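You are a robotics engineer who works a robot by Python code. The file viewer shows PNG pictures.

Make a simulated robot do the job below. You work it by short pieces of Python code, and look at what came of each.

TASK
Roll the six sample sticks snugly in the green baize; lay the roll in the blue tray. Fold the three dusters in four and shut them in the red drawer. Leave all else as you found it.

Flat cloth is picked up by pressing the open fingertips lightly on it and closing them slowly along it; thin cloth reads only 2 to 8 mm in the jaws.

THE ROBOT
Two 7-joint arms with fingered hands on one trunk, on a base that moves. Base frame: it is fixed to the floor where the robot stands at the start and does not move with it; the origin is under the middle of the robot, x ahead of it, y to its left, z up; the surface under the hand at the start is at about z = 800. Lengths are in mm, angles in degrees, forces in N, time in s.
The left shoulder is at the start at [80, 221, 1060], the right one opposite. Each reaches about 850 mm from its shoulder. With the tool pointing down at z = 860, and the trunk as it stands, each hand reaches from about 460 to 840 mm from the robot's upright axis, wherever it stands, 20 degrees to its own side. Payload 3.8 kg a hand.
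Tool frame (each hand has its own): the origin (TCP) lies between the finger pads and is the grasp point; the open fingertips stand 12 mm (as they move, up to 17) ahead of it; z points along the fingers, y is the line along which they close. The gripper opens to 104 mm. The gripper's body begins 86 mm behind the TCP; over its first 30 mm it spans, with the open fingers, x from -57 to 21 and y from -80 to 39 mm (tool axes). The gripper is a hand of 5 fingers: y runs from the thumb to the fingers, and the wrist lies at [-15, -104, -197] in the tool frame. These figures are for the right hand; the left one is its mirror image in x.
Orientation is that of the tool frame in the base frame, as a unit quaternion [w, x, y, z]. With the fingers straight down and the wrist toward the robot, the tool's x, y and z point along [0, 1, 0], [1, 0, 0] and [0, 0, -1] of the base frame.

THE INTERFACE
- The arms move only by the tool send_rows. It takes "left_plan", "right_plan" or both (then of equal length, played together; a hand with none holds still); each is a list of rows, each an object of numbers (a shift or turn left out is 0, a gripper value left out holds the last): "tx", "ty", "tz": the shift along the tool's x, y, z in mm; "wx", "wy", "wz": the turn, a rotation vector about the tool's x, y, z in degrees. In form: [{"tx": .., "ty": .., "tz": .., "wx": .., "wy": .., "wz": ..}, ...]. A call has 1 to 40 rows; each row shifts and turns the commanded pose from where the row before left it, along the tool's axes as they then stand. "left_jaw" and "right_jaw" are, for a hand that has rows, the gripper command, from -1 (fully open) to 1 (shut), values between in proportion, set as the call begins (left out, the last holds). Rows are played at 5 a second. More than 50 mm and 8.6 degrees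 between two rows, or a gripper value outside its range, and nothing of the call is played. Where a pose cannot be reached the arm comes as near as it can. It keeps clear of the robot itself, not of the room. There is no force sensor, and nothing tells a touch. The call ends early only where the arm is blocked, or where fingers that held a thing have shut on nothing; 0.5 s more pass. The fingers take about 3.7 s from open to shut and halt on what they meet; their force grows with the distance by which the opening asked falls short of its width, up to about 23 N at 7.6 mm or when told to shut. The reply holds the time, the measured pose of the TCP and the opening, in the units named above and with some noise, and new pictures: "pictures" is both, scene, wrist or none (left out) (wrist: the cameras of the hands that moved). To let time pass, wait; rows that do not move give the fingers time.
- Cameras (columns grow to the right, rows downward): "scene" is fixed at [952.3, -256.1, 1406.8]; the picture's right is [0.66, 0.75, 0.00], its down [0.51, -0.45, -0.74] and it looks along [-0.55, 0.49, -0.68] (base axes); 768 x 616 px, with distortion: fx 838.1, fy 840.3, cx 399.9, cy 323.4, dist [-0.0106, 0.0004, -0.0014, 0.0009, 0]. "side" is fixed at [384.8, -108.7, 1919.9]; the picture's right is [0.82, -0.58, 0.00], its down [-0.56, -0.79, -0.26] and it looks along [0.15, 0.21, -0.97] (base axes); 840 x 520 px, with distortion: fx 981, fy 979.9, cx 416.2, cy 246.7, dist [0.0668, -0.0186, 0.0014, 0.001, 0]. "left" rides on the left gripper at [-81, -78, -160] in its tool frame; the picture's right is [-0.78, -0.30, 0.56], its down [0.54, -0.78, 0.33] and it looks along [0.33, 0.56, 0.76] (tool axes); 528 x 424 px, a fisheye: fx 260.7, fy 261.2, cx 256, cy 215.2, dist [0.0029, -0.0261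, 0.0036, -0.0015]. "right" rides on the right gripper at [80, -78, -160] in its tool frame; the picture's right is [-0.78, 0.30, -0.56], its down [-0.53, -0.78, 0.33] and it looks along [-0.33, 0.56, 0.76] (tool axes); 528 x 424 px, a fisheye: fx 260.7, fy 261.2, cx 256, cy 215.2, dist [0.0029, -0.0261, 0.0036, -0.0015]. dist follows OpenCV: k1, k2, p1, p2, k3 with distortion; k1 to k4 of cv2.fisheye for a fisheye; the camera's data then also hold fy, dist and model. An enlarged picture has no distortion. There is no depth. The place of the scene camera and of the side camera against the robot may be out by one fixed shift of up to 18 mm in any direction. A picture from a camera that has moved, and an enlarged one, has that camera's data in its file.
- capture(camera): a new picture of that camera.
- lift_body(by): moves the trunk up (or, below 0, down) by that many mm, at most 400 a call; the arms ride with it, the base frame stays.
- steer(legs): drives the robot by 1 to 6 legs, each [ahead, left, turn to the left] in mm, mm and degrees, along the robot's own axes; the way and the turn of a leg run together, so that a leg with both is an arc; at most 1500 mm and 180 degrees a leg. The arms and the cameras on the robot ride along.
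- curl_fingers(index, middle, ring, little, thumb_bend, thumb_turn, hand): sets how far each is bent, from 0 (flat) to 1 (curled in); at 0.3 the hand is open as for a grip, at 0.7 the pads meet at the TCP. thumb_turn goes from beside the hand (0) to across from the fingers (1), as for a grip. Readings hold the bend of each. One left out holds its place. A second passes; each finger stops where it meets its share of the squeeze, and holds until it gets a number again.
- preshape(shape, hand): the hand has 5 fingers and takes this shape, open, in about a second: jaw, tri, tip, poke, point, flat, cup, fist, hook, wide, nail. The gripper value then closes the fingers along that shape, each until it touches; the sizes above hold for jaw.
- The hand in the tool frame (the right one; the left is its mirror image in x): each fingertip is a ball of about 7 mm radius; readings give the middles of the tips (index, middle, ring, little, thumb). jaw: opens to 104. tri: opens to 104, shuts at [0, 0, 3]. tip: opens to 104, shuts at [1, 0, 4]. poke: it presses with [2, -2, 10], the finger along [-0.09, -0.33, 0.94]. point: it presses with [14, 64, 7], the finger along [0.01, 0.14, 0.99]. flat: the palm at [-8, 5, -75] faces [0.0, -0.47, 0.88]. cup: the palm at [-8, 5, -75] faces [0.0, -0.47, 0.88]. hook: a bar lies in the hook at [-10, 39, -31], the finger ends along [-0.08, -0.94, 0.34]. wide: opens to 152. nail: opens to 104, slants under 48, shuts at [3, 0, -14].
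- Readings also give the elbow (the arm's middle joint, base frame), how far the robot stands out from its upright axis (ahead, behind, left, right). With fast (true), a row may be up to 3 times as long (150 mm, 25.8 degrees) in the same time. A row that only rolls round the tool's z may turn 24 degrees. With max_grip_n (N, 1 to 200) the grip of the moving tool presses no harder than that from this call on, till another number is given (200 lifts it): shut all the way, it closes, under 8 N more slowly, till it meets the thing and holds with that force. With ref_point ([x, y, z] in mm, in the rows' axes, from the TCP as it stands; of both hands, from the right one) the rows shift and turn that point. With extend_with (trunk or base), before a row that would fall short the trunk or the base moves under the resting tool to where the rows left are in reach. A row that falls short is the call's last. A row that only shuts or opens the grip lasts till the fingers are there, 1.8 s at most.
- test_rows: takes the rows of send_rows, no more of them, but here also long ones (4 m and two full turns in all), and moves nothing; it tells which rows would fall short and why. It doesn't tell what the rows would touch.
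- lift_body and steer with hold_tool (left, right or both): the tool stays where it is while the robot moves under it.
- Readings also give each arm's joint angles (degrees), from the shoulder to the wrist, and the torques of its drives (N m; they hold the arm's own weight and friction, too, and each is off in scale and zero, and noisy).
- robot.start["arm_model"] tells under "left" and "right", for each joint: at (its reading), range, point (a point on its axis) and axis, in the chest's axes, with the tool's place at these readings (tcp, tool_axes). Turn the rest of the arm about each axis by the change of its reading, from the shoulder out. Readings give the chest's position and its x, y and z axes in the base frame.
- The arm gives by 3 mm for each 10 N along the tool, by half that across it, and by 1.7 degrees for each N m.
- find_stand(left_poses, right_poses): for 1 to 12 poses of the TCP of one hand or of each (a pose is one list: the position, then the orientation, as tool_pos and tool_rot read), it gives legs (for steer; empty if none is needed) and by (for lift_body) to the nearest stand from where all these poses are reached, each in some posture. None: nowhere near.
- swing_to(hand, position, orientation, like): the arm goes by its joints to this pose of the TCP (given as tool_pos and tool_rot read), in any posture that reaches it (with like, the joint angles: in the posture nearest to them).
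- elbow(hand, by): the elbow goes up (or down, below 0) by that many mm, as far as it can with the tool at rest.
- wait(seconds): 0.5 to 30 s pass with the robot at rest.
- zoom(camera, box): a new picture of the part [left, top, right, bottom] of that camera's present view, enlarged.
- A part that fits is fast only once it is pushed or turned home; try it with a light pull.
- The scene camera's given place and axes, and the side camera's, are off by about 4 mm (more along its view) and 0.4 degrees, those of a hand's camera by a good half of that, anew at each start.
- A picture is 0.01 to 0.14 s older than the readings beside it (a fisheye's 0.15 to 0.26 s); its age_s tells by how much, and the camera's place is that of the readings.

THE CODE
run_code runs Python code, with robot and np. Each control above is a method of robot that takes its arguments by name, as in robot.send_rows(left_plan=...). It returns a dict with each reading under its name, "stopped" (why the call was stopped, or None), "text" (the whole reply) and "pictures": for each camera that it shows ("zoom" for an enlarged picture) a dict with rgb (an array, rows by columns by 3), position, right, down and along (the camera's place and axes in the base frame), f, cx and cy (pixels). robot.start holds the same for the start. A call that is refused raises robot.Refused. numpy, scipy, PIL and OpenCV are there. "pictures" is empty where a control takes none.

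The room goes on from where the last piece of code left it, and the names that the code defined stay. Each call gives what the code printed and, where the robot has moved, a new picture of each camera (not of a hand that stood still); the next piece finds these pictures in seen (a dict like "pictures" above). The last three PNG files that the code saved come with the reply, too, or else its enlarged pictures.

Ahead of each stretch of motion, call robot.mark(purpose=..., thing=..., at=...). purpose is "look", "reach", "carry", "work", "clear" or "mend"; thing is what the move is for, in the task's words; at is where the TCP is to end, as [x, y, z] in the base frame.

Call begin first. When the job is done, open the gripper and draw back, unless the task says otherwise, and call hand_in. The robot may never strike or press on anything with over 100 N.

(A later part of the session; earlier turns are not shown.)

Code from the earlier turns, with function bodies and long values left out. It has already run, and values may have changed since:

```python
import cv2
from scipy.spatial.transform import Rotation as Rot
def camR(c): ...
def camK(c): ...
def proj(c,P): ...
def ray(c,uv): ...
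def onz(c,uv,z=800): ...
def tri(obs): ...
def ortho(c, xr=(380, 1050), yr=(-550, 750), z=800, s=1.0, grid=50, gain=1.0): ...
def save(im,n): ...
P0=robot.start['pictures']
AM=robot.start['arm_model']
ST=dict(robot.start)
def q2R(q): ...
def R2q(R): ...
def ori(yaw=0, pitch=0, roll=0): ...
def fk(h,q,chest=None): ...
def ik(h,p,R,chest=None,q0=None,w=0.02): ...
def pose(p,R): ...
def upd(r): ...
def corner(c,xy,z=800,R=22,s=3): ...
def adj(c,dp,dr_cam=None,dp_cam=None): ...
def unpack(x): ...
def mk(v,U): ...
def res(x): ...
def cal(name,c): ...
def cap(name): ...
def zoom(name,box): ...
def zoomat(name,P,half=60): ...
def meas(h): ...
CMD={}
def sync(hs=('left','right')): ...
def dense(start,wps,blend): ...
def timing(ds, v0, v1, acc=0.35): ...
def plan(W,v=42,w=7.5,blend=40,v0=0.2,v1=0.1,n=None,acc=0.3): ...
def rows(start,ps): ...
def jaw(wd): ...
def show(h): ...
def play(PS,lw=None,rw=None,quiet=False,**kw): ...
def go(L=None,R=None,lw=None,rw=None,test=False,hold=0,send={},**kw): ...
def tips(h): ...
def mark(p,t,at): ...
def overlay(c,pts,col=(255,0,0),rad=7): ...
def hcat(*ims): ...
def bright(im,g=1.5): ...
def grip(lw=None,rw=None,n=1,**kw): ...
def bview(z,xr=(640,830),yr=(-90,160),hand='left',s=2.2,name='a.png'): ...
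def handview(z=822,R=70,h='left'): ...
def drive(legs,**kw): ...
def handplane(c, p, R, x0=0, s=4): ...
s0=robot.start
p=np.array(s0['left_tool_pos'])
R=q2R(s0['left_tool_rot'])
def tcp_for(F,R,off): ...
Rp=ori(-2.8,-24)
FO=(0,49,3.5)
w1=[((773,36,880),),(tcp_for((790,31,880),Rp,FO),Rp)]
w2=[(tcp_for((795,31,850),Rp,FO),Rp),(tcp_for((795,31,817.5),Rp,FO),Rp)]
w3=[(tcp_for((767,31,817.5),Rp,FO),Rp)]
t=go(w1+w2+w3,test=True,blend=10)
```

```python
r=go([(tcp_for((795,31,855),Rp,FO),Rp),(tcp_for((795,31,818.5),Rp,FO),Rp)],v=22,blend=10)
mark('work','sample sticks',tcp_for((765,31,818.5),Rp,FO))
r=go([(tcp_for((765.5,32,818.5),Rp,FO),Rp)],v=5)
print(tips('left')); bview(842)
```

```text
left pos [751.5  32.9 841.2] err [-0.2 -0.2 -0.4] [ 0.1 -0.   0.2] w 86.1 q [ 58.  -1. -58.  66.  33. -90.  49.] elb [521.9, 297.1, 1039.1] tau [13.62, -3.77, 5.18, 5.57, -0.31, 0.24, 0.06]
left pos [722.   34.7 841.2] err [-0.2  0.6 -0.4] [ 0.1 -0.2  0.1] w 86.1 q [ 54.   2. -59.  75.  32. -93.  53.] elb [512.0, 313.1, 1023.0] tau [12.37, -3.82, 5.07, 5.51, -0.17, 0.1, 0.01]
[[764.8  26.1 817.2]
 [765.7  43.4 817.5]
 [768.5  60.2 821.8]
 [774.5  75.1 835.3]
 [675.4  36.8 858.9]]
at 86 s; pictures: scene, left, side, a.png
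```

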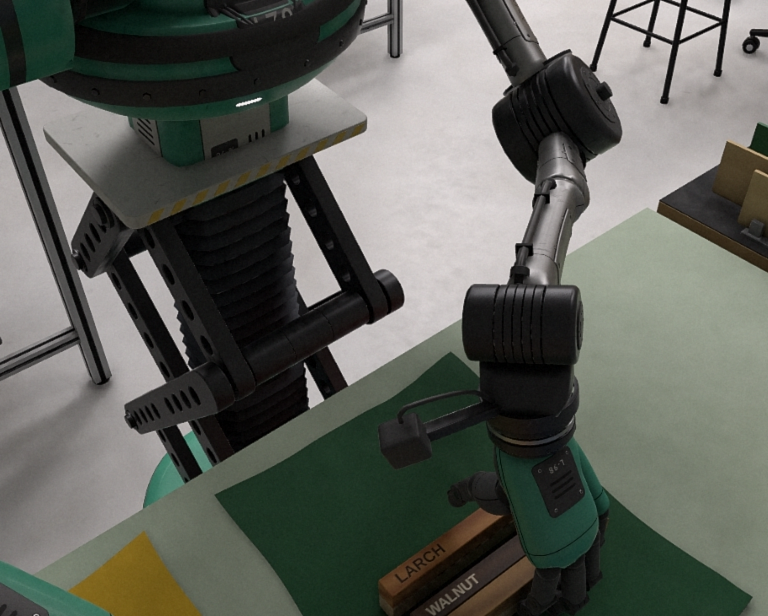

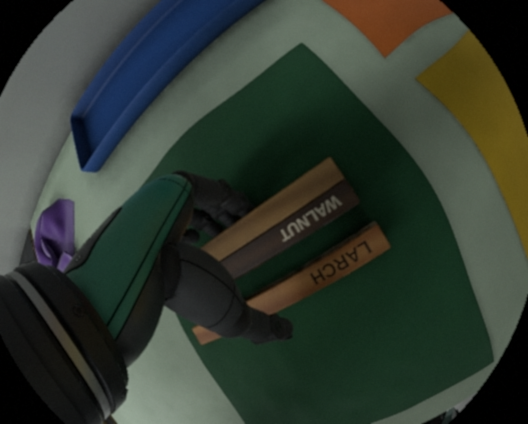

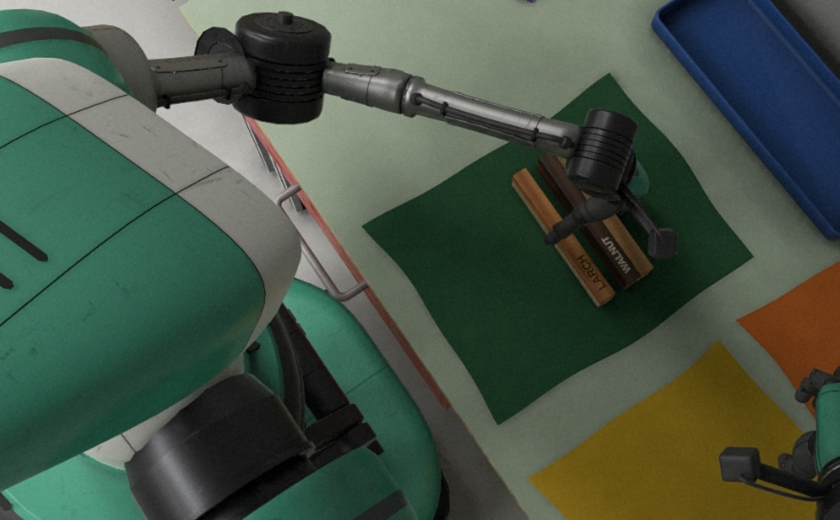

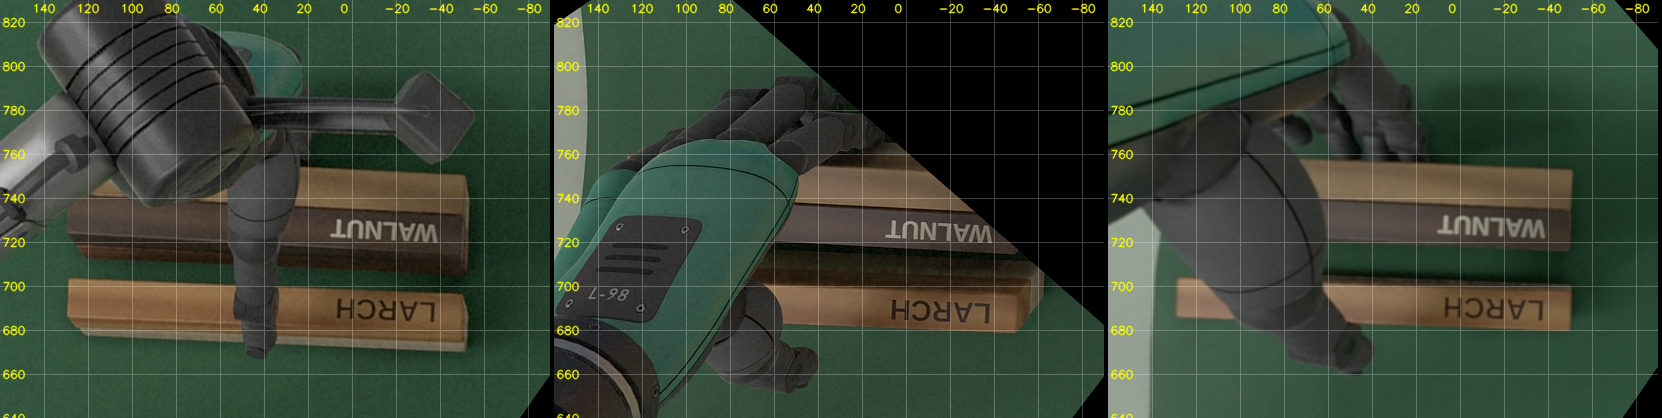

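```python
R0=ori(-2.6)
mark('work','sample sticks',(723,34,822))
r=go([(tcp_for((770,32,818.5),ori(-2.7,-12),FO),ori(-2.7,-12)),((723,34,822),R0)],v=10,w=4,blend=5)
r=grip(lw=49,max_grip_n=6); print(tips('left')); bview(842)
```

```text
left pos [722.8  34.3 821.5] err [-0.2  0.3 -0.5] [0.2 0.2 0.2] w 86.1 q [ 47.  10. -69.  92.   9. -83.  66.] elb [485.0, 351.9, 993.1] tau [10.59, -4.3, 5.32, 5.25, -0.8, 0.37, 0.05]
left pos [722.7  34.  821.9] err [-0.3  0.  -0.1] [0.1 0.2 0.2] w 51.0 q [ 47.  10. -69.  92.   9. -83.  66.] elb [485.0, 351.9, 993.1] tau [10.87, -3.97, 5.63, 5.38, -0.8, 0.28, 0.04]
[[754.7  25.7 817.6]
 [755.1  43.8 816.6]
 [755.4  60.  821.8]
 [758.2  74.9 833.7]
 [688.8  35.2 818.6]]
at 90 s; pictures: scene, left, side, a.png
```

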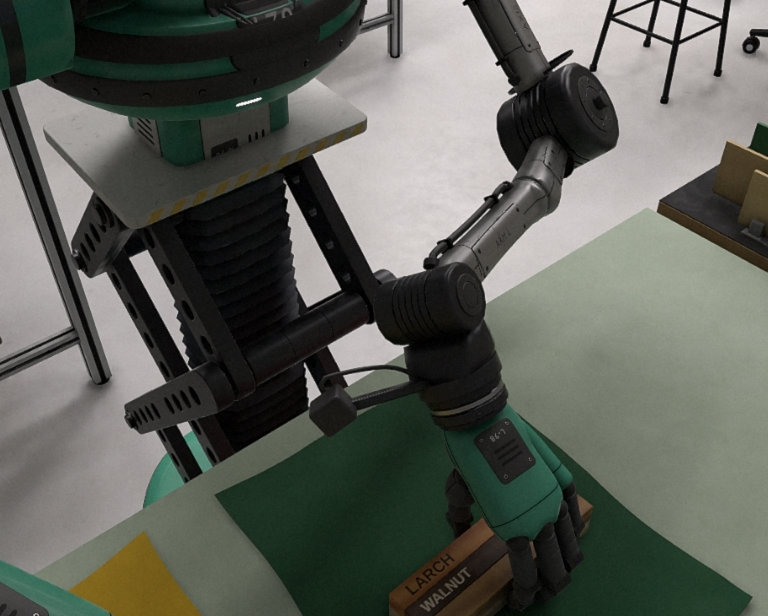

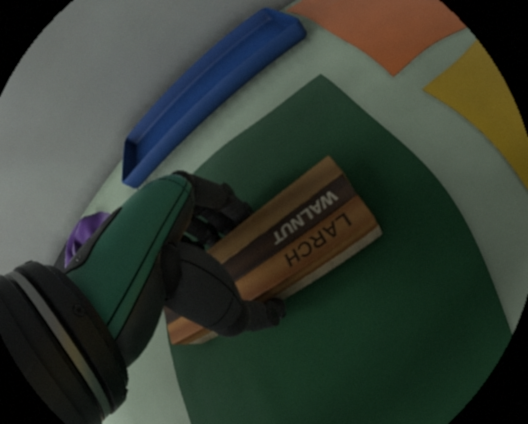

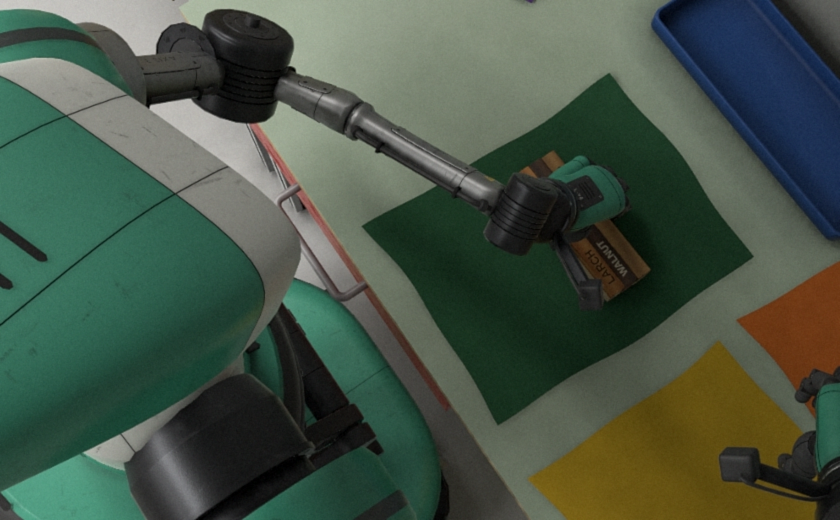

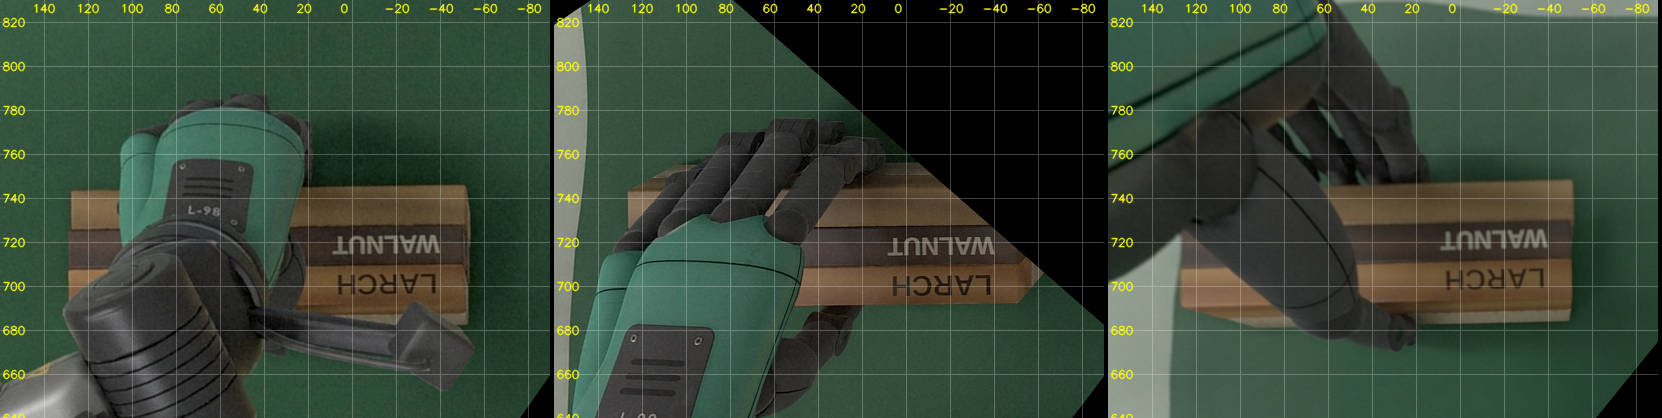

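```python
r=go([((723.5,34,822),ori(-5))],v=10,w=2,send=dict(quiet=True))
mark('clear','sample sticks',(723,34,870)); r=grip(lw=64,max_grip_n=12,quiet=True)
RL=ori(-13,1); RR=ori(10,1)
Lw=[((724,36,880),),((830,120,875),RL),((843,130,836),RL)]; Rw=[((740,-220,950),),((825,-75,875),RR),((836,-60,836),RR)]
t=go(Lw,Rw,test=True)
if 'short' not in t:
    mark('reach','green baize',(843,130,817))
    r=go(Lw[:1],Rw[:1],v=25,v1=0.4,send=dict(quiet=True))
    r=go(Lw[1:],Rw[1:],lw=34,rw=34,v0=0.3,blend=25)
    print(ST['left_fingertips'],ST['right_fingertips'])
    save(hcat(handview(808,h='left'),handview(808,h='right')),'a.png')
    print([k for k in robot.capture(camera='left')])
```

```text
10 every row is in reach
left fingertips at the last pose, as now bent (base frame): [[879.0, 115.0, 832.0], [884.0, 132.0, 832.0], [887.0, 148.0, 836.0], [892.0, 163.0, 848.0], [805.0, 139.0, 832.0]]
right fingertips at the last pose, as now bent (base frame): [[867.0, -48.0, 831.0], [870.0, -65.0, 831.0], [874.0, -81.0, 835.0], [878.0, -96.0, 847.0], [804.0, -65.0, 832.0]]
left pos [842.  130.3 835.1] err [-1.   0.3 -0.9] [-0.   0.   0.3] w 35.4 q [ 54.  19. -60.  79.  26. -64.  41.] elb [506.0, 399.9, 1028.1] tau [14.18, -2.1, 6.11, 4.7, -0.5, 0.6, 0.08]
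right pos [837.5 -59.3 834.8] err [ 1.5  0.7 -1.2] [-0.3  0.2  0.1] w 33.6 q [ 35.  24. -30.  88.  24. -67.  17.] elb [435.9, -220.1, 979.1] tau [9.29, 1.46, 5.49, 3.46, -0.34, 0.87, -0.09]
[[-6.1, 23.9, 3.6], [11.0, 24.2, 3.8], [26.7, 24.2, 0.2], [43.1, 25.6, -11.3], [-0.2, -25.2, 3.2]] [[6.5, 24.5, 3.4], [-10.4, 23.8, 3.7], [-26.7, 25.3, 0.3], [-42.9, 25.5, -12.4], [-0.1, -24.5, 3.5]]
['stopped', 'text', 'taken', 'pictures']
at 95 s; pictures: scene, right, left, side, a.png
```

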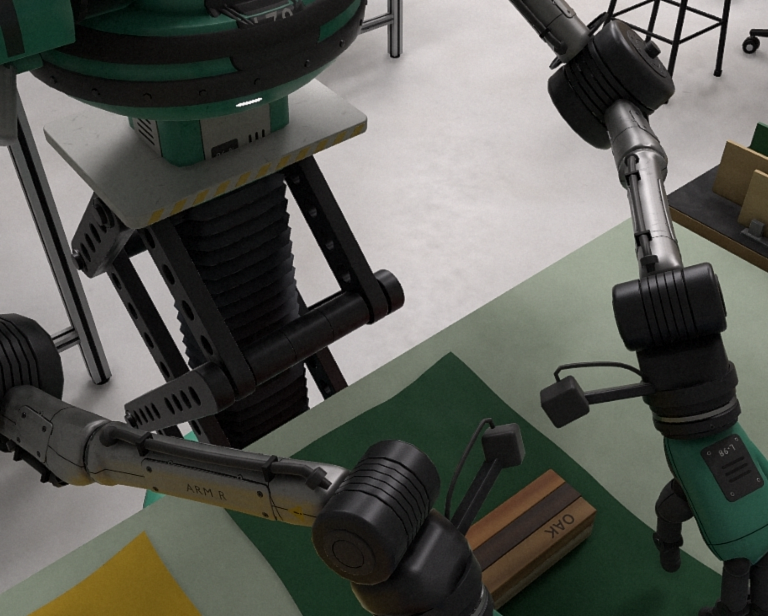

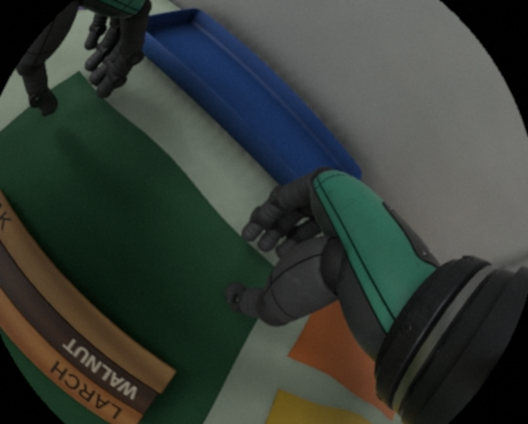

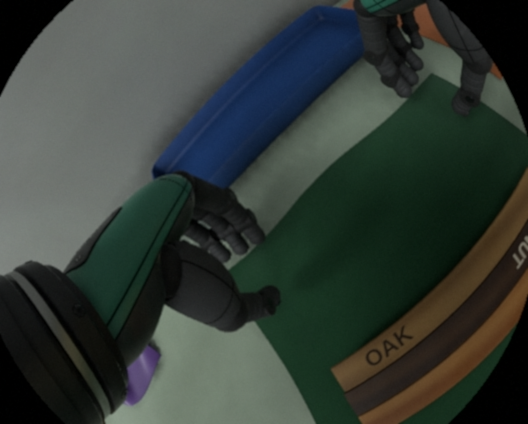

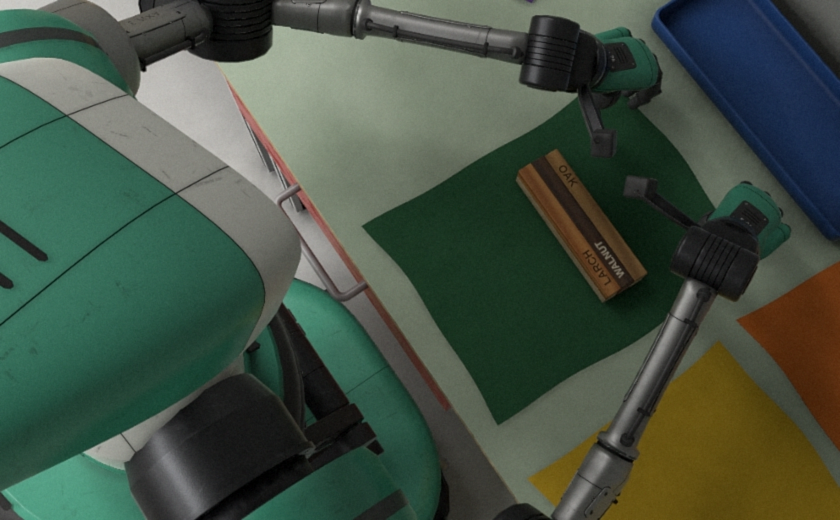

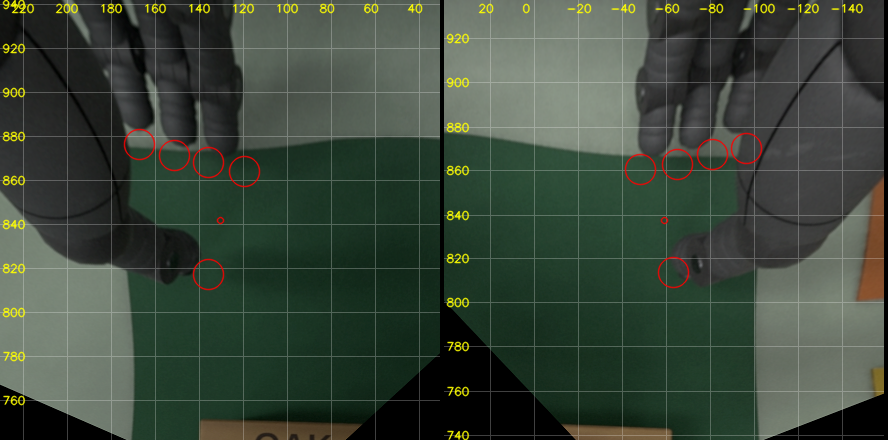

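```python
TL=tips('left'); TR=tips('right')
A=[zoomat('scene',TL[4],40),zoomat('right',TL[4],40),zoomat('left',TL[4],40)]
B=[zoomat('left',TR[4],40),zoomat('right',TR[4],40),zoomat('side',TL[0],40)]
save(bright(hcat(*[overlay(c,TL) for c in A]),1.8),'a.png'); save(bright(hcat(*[overlay(c,list(TR)+list(TL)) for c in B]),1.8),'b.png')
kw=dict(xr=(670,900),yr=(-120,200),z=843,s=1.7,gain=1.5,grid=20)
save(hcat(ortho(cap('left'),**kw),ortho(cap('right'),**kw),ortho(cap('side'),**kw)),'c.png')
```

```text
at 95 s; pictures: a.png, b.png, c.png
```

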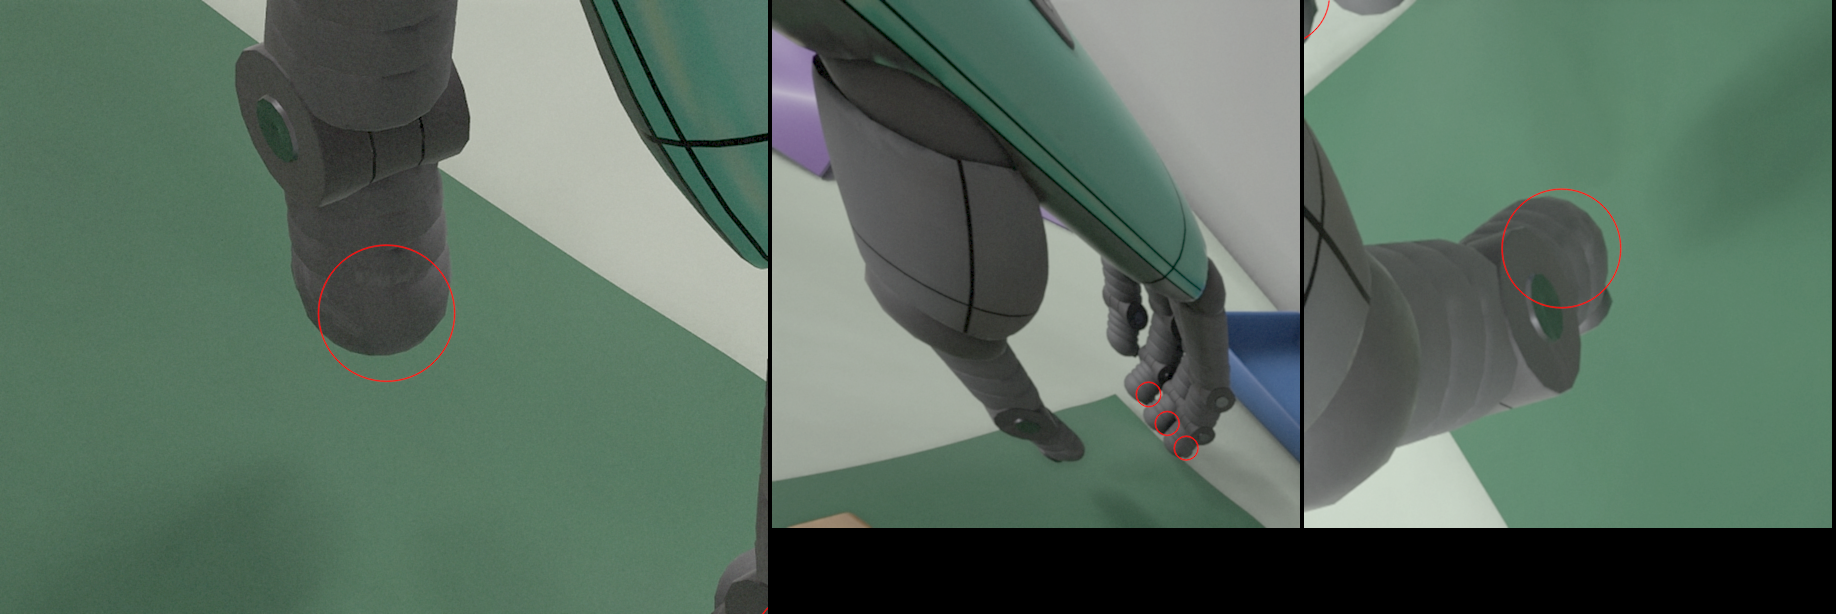

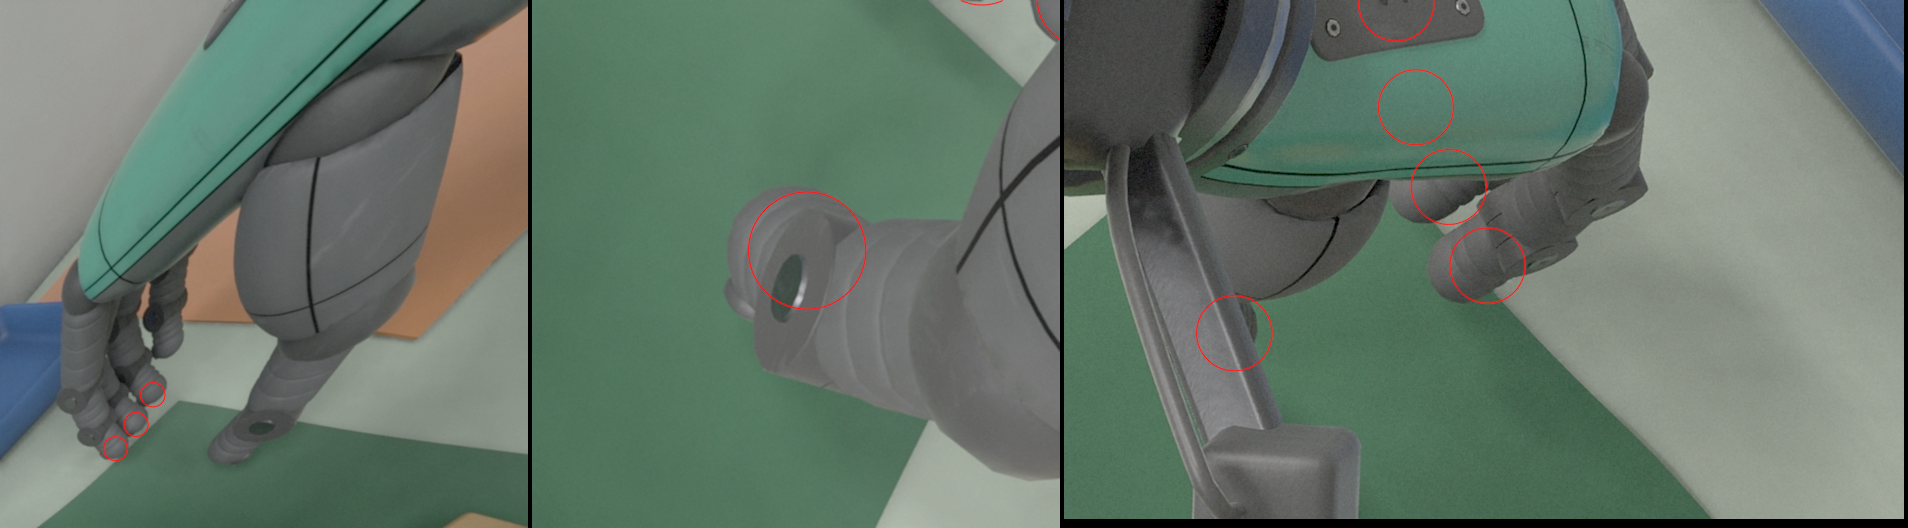

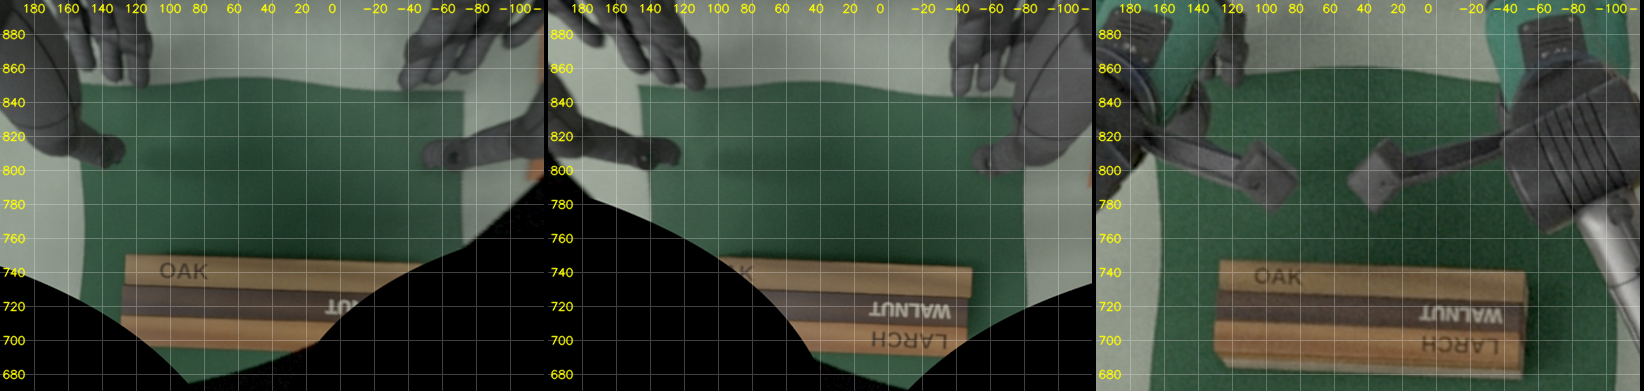

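```python
def jac(h):
    m=AM[h]; q=ST[h+'_joint angles']; R=np.eye(3); t=np.zeros(3); ax=[]; pt=[]
    for i in range(7):
        a=np.array(m['axis'][i]); a/=np.linalg.norm(a); p=np.array(m['point'][i]); ax.append(R@a); pt.append(R@p+t)
        Ri=Rot.from_rotvec(a*np.radians(q[i]-m['at'][i])).as_matrix(); t=R@(p-Ri@p)+t; R=R@Ri
    C=np.array(ST['chest axes']).T; P=R@np.array(m['tcp'])+t
    return np.array([C@np.cross(a,P-p) for a,p in zip(ax,pt)])/1000
SIG=np.array([.4,.45,.25,.3,.09,.09,.03])
TAU0={}
def tare(hs=('left','right')):
    for h in hs: TAU0[h]=np.array(ST[h+'_joint torques'])
def force(h):
    J=jac(h); d=np.array(ST[h+'_joint torques'])-TAU0[h]
    F=np.linalg.lstsq(J/SIG[:,None],-d/SIG,rcond=None)[0]; fz=(-(d/SIG)@(J[:,2]/SIG))/np.sum((J[:,2]/SIG)**2)
    return F.round(1),round(float(fz),1)
def rep(hs=('left','right')):
    for h in hs: print(h,'z',ST[h+'_tool_pos'][2],'cmd',round(CMD[h][0][2],1),'F',force(h),'w',ST[h+'_width'],'tips',np.array(ST[h+'_fingertips'])[[0,1,2,4]][:,1:].ravel())
def shift(h,d): return (CMD[h][0]+np.array(d,float),CMD[h][1])
CMD['right']=(CMD['right'][0]+[1.2,0.5,-1.0],CMD['right'][1]); CMD['left']=(CMD['left'][0]+[-0.5,0.3,-0.7],CMD['left'][1])
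tare()
r=go([((841,130,818),)],[((835,-60,818),)],v=8,send=dict(quiet=True)); rep(); 
r=go([shift('left',(0,0,-2.5))],[shift('right',(0,0,-2.5))],v=3,send=dict(quiet=True)); rep()
```

```text
left z 818.0 cmd 818.0 F (array([ 0.2,  0. , -0.1]), 0.0) w 35.4 tips [ 23.9   3.6  24.2   3.8  24.2   0.2 -25.2   3.2]
right z 817.9 cmd 818.0 F (array([-0.2, -0.1,  0.4]), 0.2) w 33.6 tips [ 24.5   3.4  23.8   3.7  25.3   0.3 -24.5   3.5]
left z 816.6 cmd 815.5 F (array([ 1.6, -1.2,  0.8]), 2.5) w 35.4 tips [ 23.9   3.6  24.2   3.8  24.2   0.2 -24.1   3.1]
right z 815.9 cmd 815.5 F (array([1. , 0.6, 0.2]), 1.1) w 33.6 tips [ 24.5   3.4  23.8   3.7  25.3   0.3 -24.5   3.5]
at 98 s; pictures: scene, right, left, side
```

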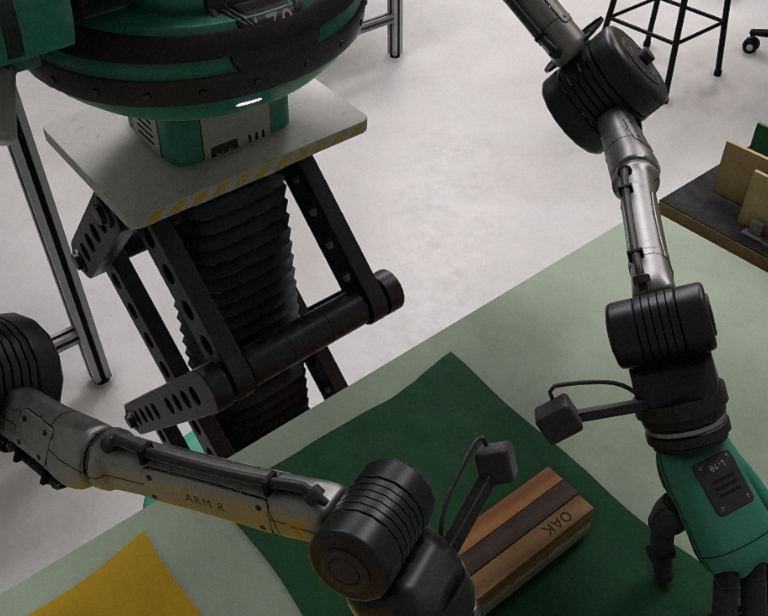

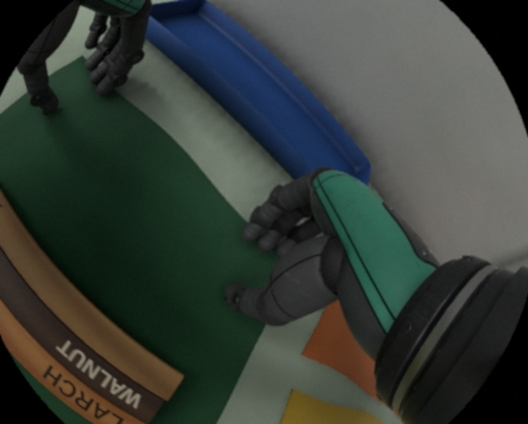

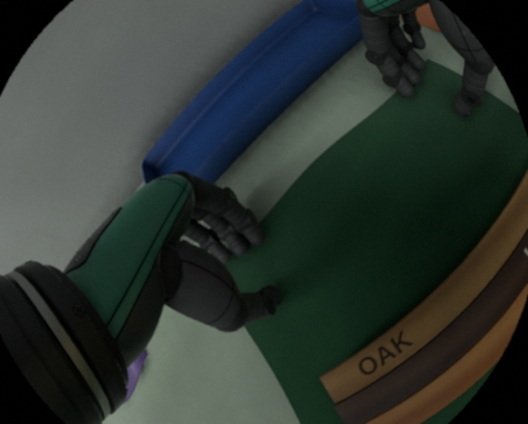

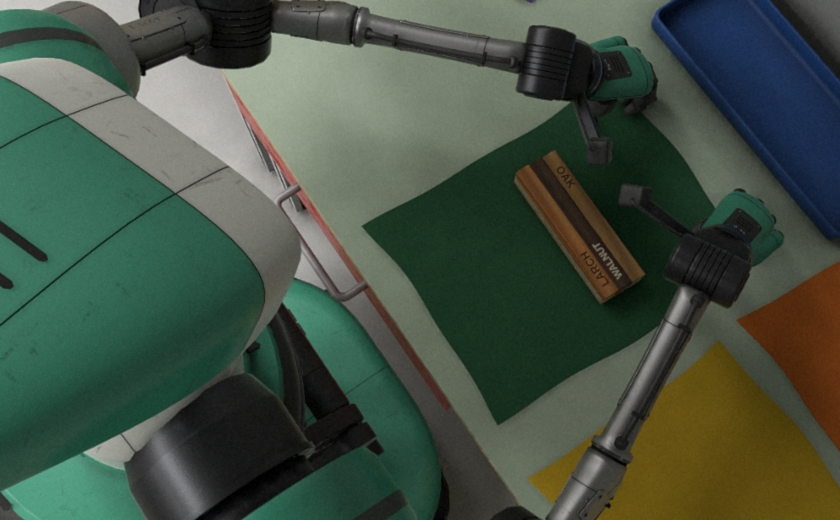

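```python
RL=ori(-13,-0.5); RR=ori(10,-0.5)
r=go([((841,130,814.3),RL)],[((835,-60,814.0),RR)],v=3,send=dict(quiet=True)); rep()
def pinch(hs,back=12,n=7,force_n=6,dz=0):
    PS={}
    for h in hs:
        p,R=CMD[h]; b=back[h] if isinstance(back,dict) else back
        d=R.apply([0,1,0]); d[2]=0; d/=np.linalg.norm(d)
        PS[h]=[(p-d*b*(i+1)/n+[0,0,dz*(i+1)/n],R) for i in range(n)]; PS[h]+=[PS[h][-1]]*3
    r=play(PS,0 if 'left' in hs else None,0 if 'right' in hs else None,quiet=True,max_grip_n=force_n); rep(hs); return r
mark('work','green baize',(829,132,814))
r=pinch(('left','right'))
def closeups(name='a.png',g=1.7):
    TL=tips('left'); TR=tips('right'); ims=[]
    for cam,P in(('right',meas('left')[0]),('left',meas('left')[0]),('right',meas('right')[0]),('left',meas('right')[0])):
        ims.append(cv2.resize(zoomat(cam,P,60)['rgb'],(440,440)))
    save(bright(hcat(*ims),g),name)
closeups()
```

```text
left z 817.5 cmd 814.3 F (array([ 1.6, -0.8,  4.1]), 5.6) w 34.5 tips [ 23.9   3.6  24.2   3.8  24.2   0.2 -25.6   2.7]
right z 815.9 cmd 814.0 F (array([2.6, 0.5, 2.1]), 4.3) w 33.6 tips [ 24.5   3.4  23.8   3.7  25.3   0.3 -24.5   3.5]
left z 817.1 cmd 814.3 F (array([ 2.1, -2.1,  4.6]), 7.1) w 0.0 tips [ 0.9  3.2  3.2  4.4 -0.4  0.7 -8.3  3.1]
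right z 816.1 cmd 814.0 F (array([2.1, 2.5, 1.6]), 3.9) w 0.0 tips [ 2.4  4.1  1.4  4.4 -0.2  1.3 -4.8  3.4]
at 101 s; pictures: scene, right, left, side, a.png
```

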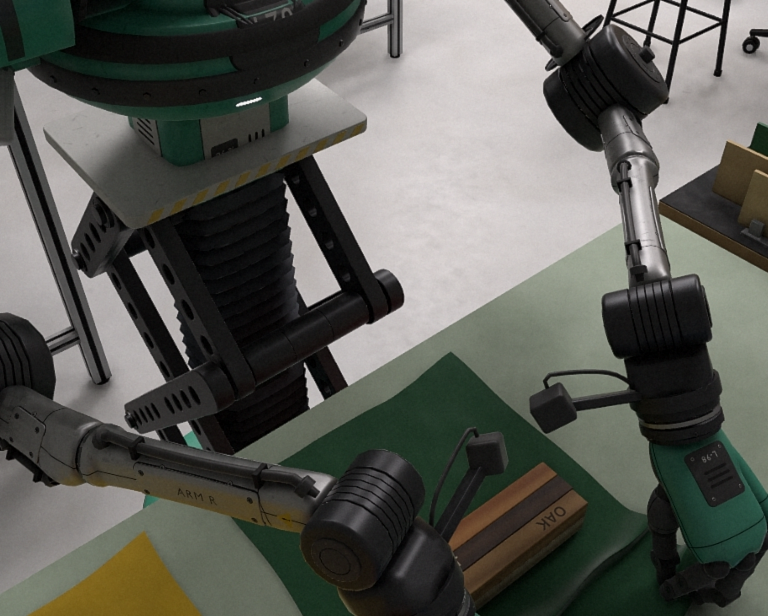

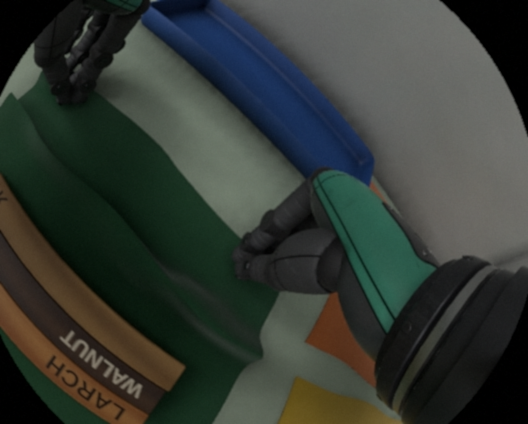

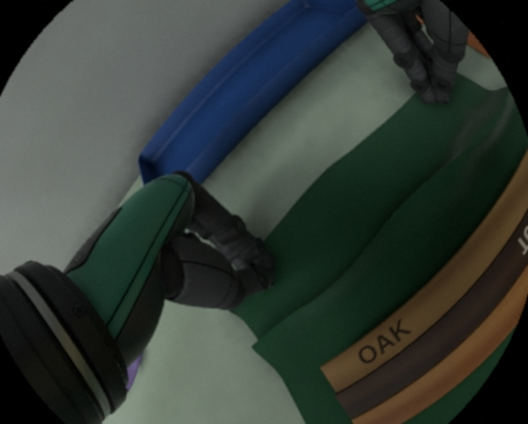

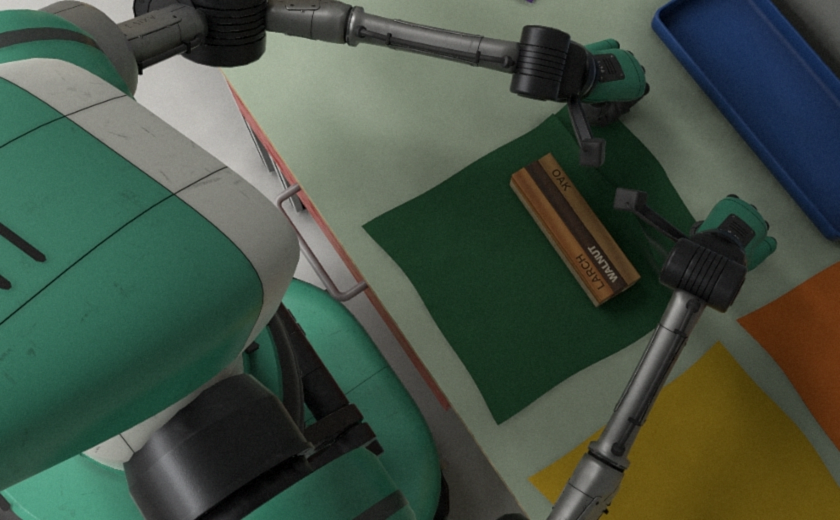

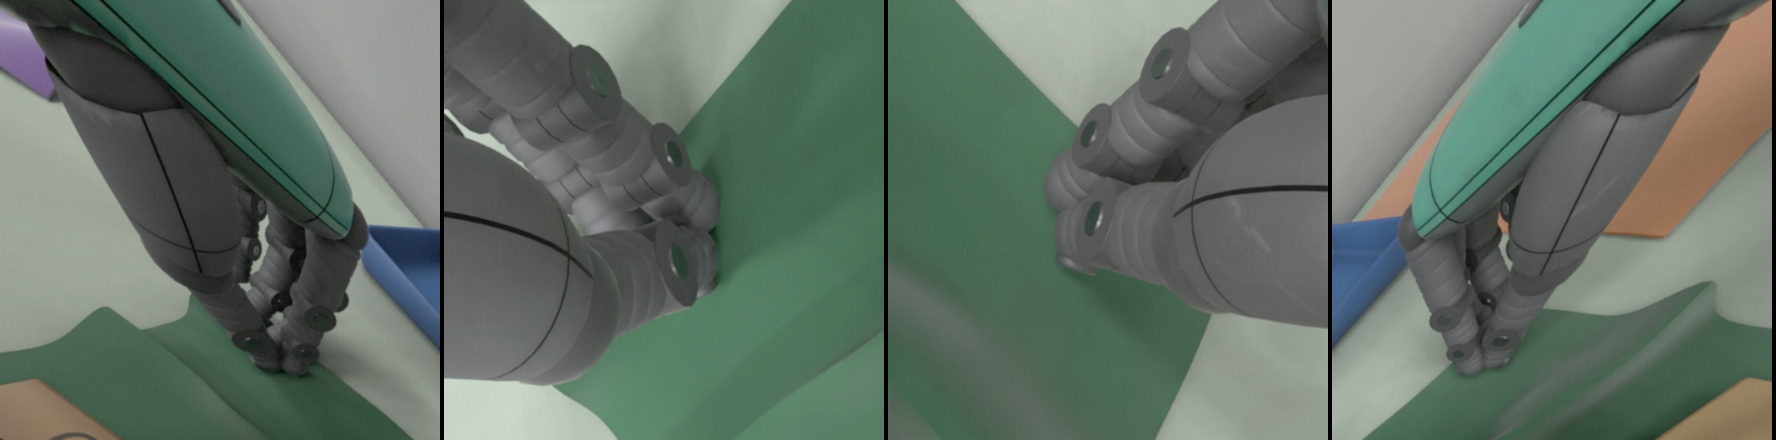

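```python
kw=dict(xr=(490,900),yr=(-130,210),z=809,s=1.6,gain=1.7,grid=20)
save(hcat(ortho(cap('side'),**kw),ortho(cap('left'),**kw),ortho(cap('right'),**kw)),'a.png')
save(bright(zoomat('scene',(770,120,820),100)['rgb'],1.7),'b.png')
bview(843,hand=None,name='c.png')
print(ST['left_bend'],ST['right_bend'],ST['left_fingertips'],ST['right_fingertips'])
```

```text
[0.71, 0.71, 0.72, 0.72, 0.7, 1.0] [0.7, 0.71, 0.72, 0.72, 0.32, 1.0] [[-6.4, 0.9, 3.2], [11.1, 3.2, 4.4], [26.8, -0.4, 0.7], [42.1, 1.9, -12.3], [0.4, -8.3, 3.1]] [[6.8, 2.4, 4.1], [-10.8, 1.4, 4.4], [-27.0, -0.2, 1.3], [-42.8, 2.5, -12.7], [0.1, -4.8, 3.4]]
at 101 s; pictures: a.png, b.png, c.png
```

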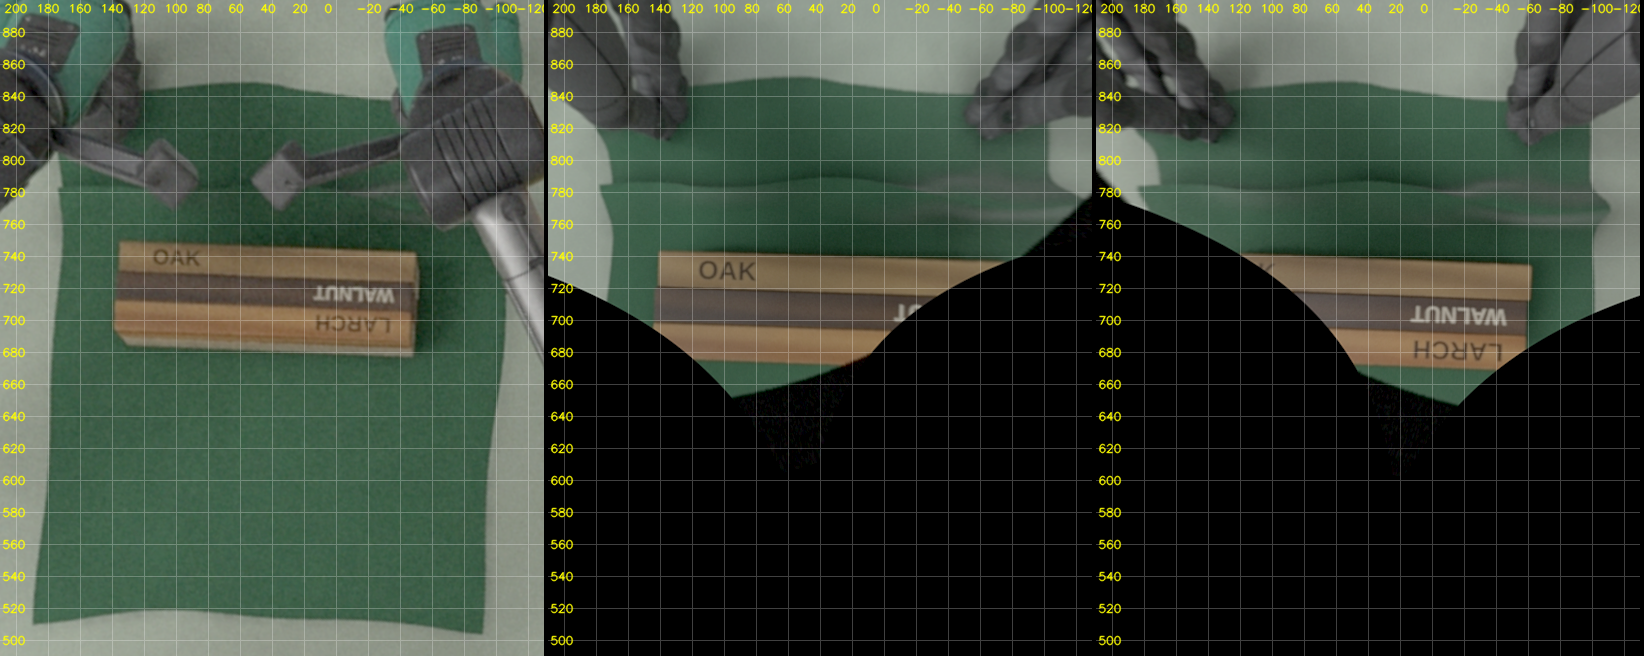

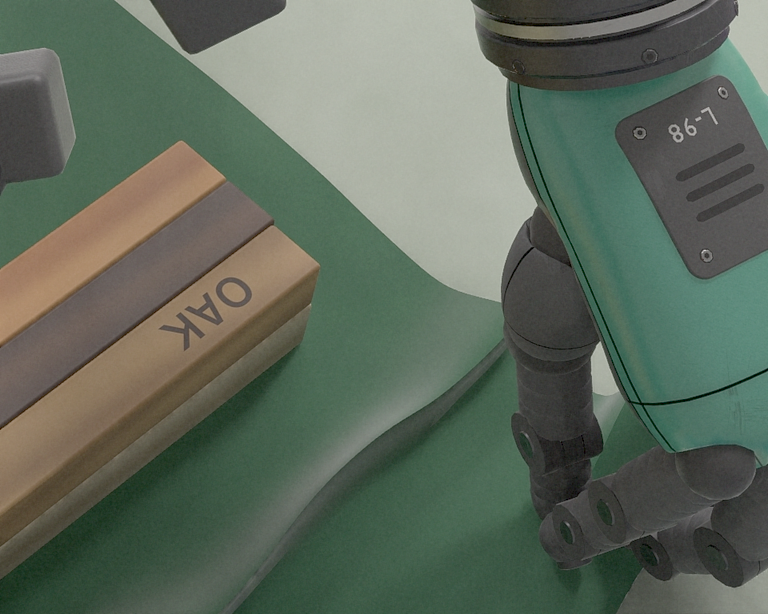

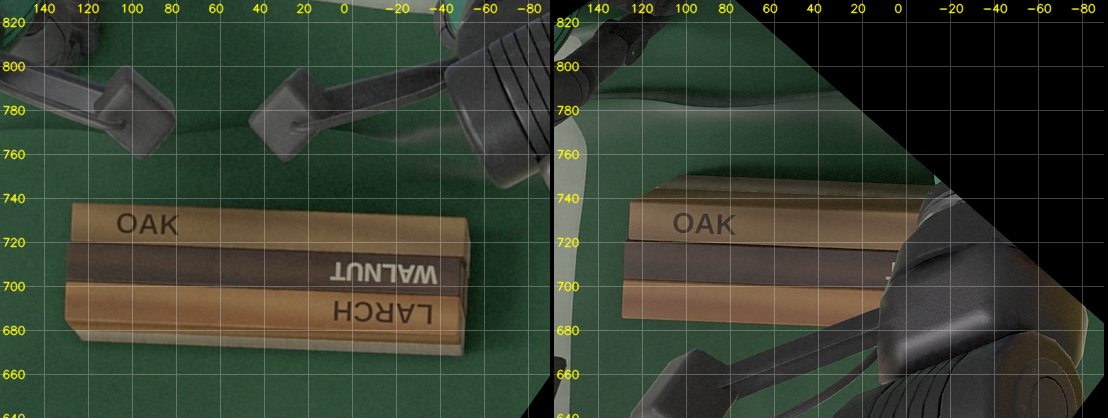

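```python
a1=zoomat('left',(785,172,820),45); a2=zoomat('right',(785,172,820),35); a3=zoomat('right',(775,-100,820),45); a4=zoomat('left',(775,-100,820),35)
save(bright(hcat(a1['rgb'],a2['rgb']),1.7),'a.png'); save(bright(hcat(a3['rgb'],a4['rgb']),1.7),'b.png')
def sideplane(c,y0,xr,zr,s=6):
    xs=np.arange(xr[0],xr[1],1/s); zs=np.arange(zr[1],zr[0],-1/s); X,Z=np.meshgrid(xs,zs)
    uv=proj(c,np.stack([X,np.full_like(X,y0),Z],-1)).astype(np.float32)
    im=bright(cv2.remap(np.ascontiguousarray(c['rgb']),uv[...,0],uv[...,1],cv2.INTER_CUBIC),1.6); ov=im.copy()
    for x in range(int(xr[0]),int(xr[1]),10): cv2.line(ov,(int((x-xr[0])*s),0),(int((x-xr[0])*s),im.shape[0]),(255,255,255),1)
    for z in range(int(zr[0]),int(zr[1]),10): cv2.line(ov,(0,int((zr[1]-z)*s)),(im.shape[1],int((zr[1]-z)*s)),(255,255,255),1)
    im=cv2.addWeighted(ov,.25,im,.75,0)
    for x in range(int(xr[0]),int(xr[1]),20): cv2.putText(im,str(x),(int((x-xr[0])*s),12),0,0.4,(255,0,0),1)
    for z in range(int(zr[0]),int(zr[1]),10): cv2.putText(im,str(z),(2,int((zr[1]-z)*s)),0,0.4,(255,0,0),1)
    return im
save(hcat(sideplane(zoomat('right',(785,172,820),60),170,(720,860),(790,850)),sideplane(zoomat('left',(775,-100,820),60),-100,(720,860),(790,850))),'c.png')
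```

```text
at 101 s; pictures: a.png, b.png, c.png
```

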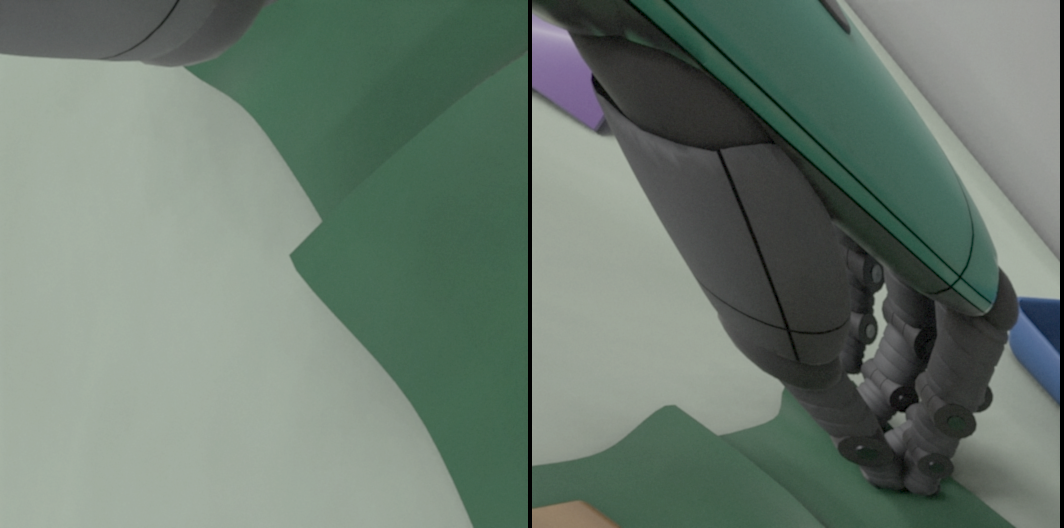

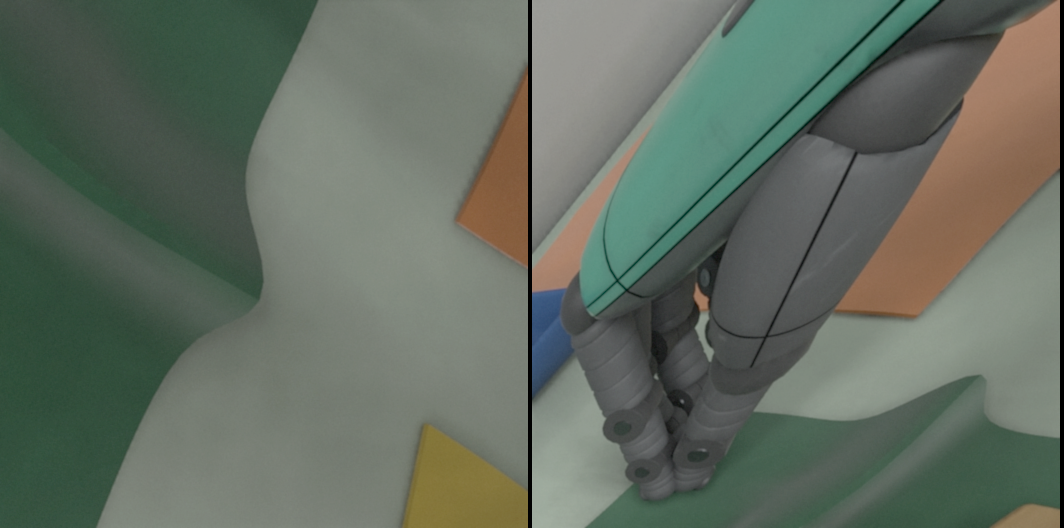

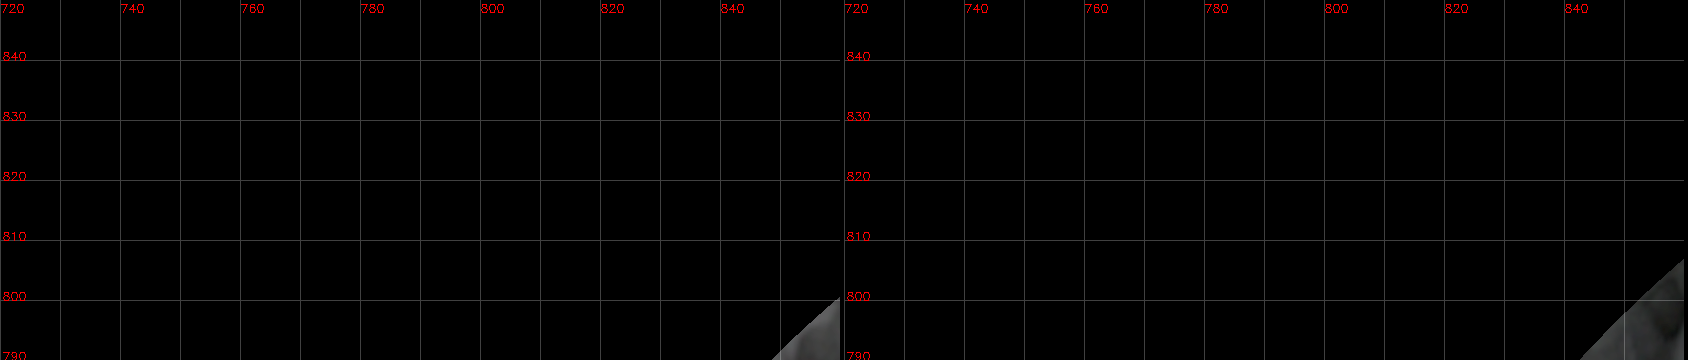

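```python
_proj=proj
def proj(c,P):
    if c.get('model') is None:
        P=np.asarray(P,float); X=(P.reshape(-1,3)-np.asarray(c['position']))@camR(c).T; z=np.maximum(X[:,2],1e-3)
        uv=np.stack([c['f']*X[:,0]/z+c['cx'],c.get('fy',c['f'])*X[:,1]/z+c['cy']],-1); uv[X[:,2]<1]=-1e4
        return np.clip(uv,-1e4,1e4).reshape(P.shape[:-1]+(2,))
    return _proj(c,P)
save(hcat(sideplane(a2,170,(720,860),(790,850)),sideplane(a4,-100,(720,860),(790,850))),'c.png')
print(tri([(a1,(290,255)),(a2,(140,405))]),tri([(a3,(262,297)),(a4,(450,377))]))
```

```text
(array([779.4, 168.1, 824.2]), [0.6, 0.6]) (array([765.7, -95.5, 833.5]), [0.8, 0.8])
at 101 s; pictures: c.png
```

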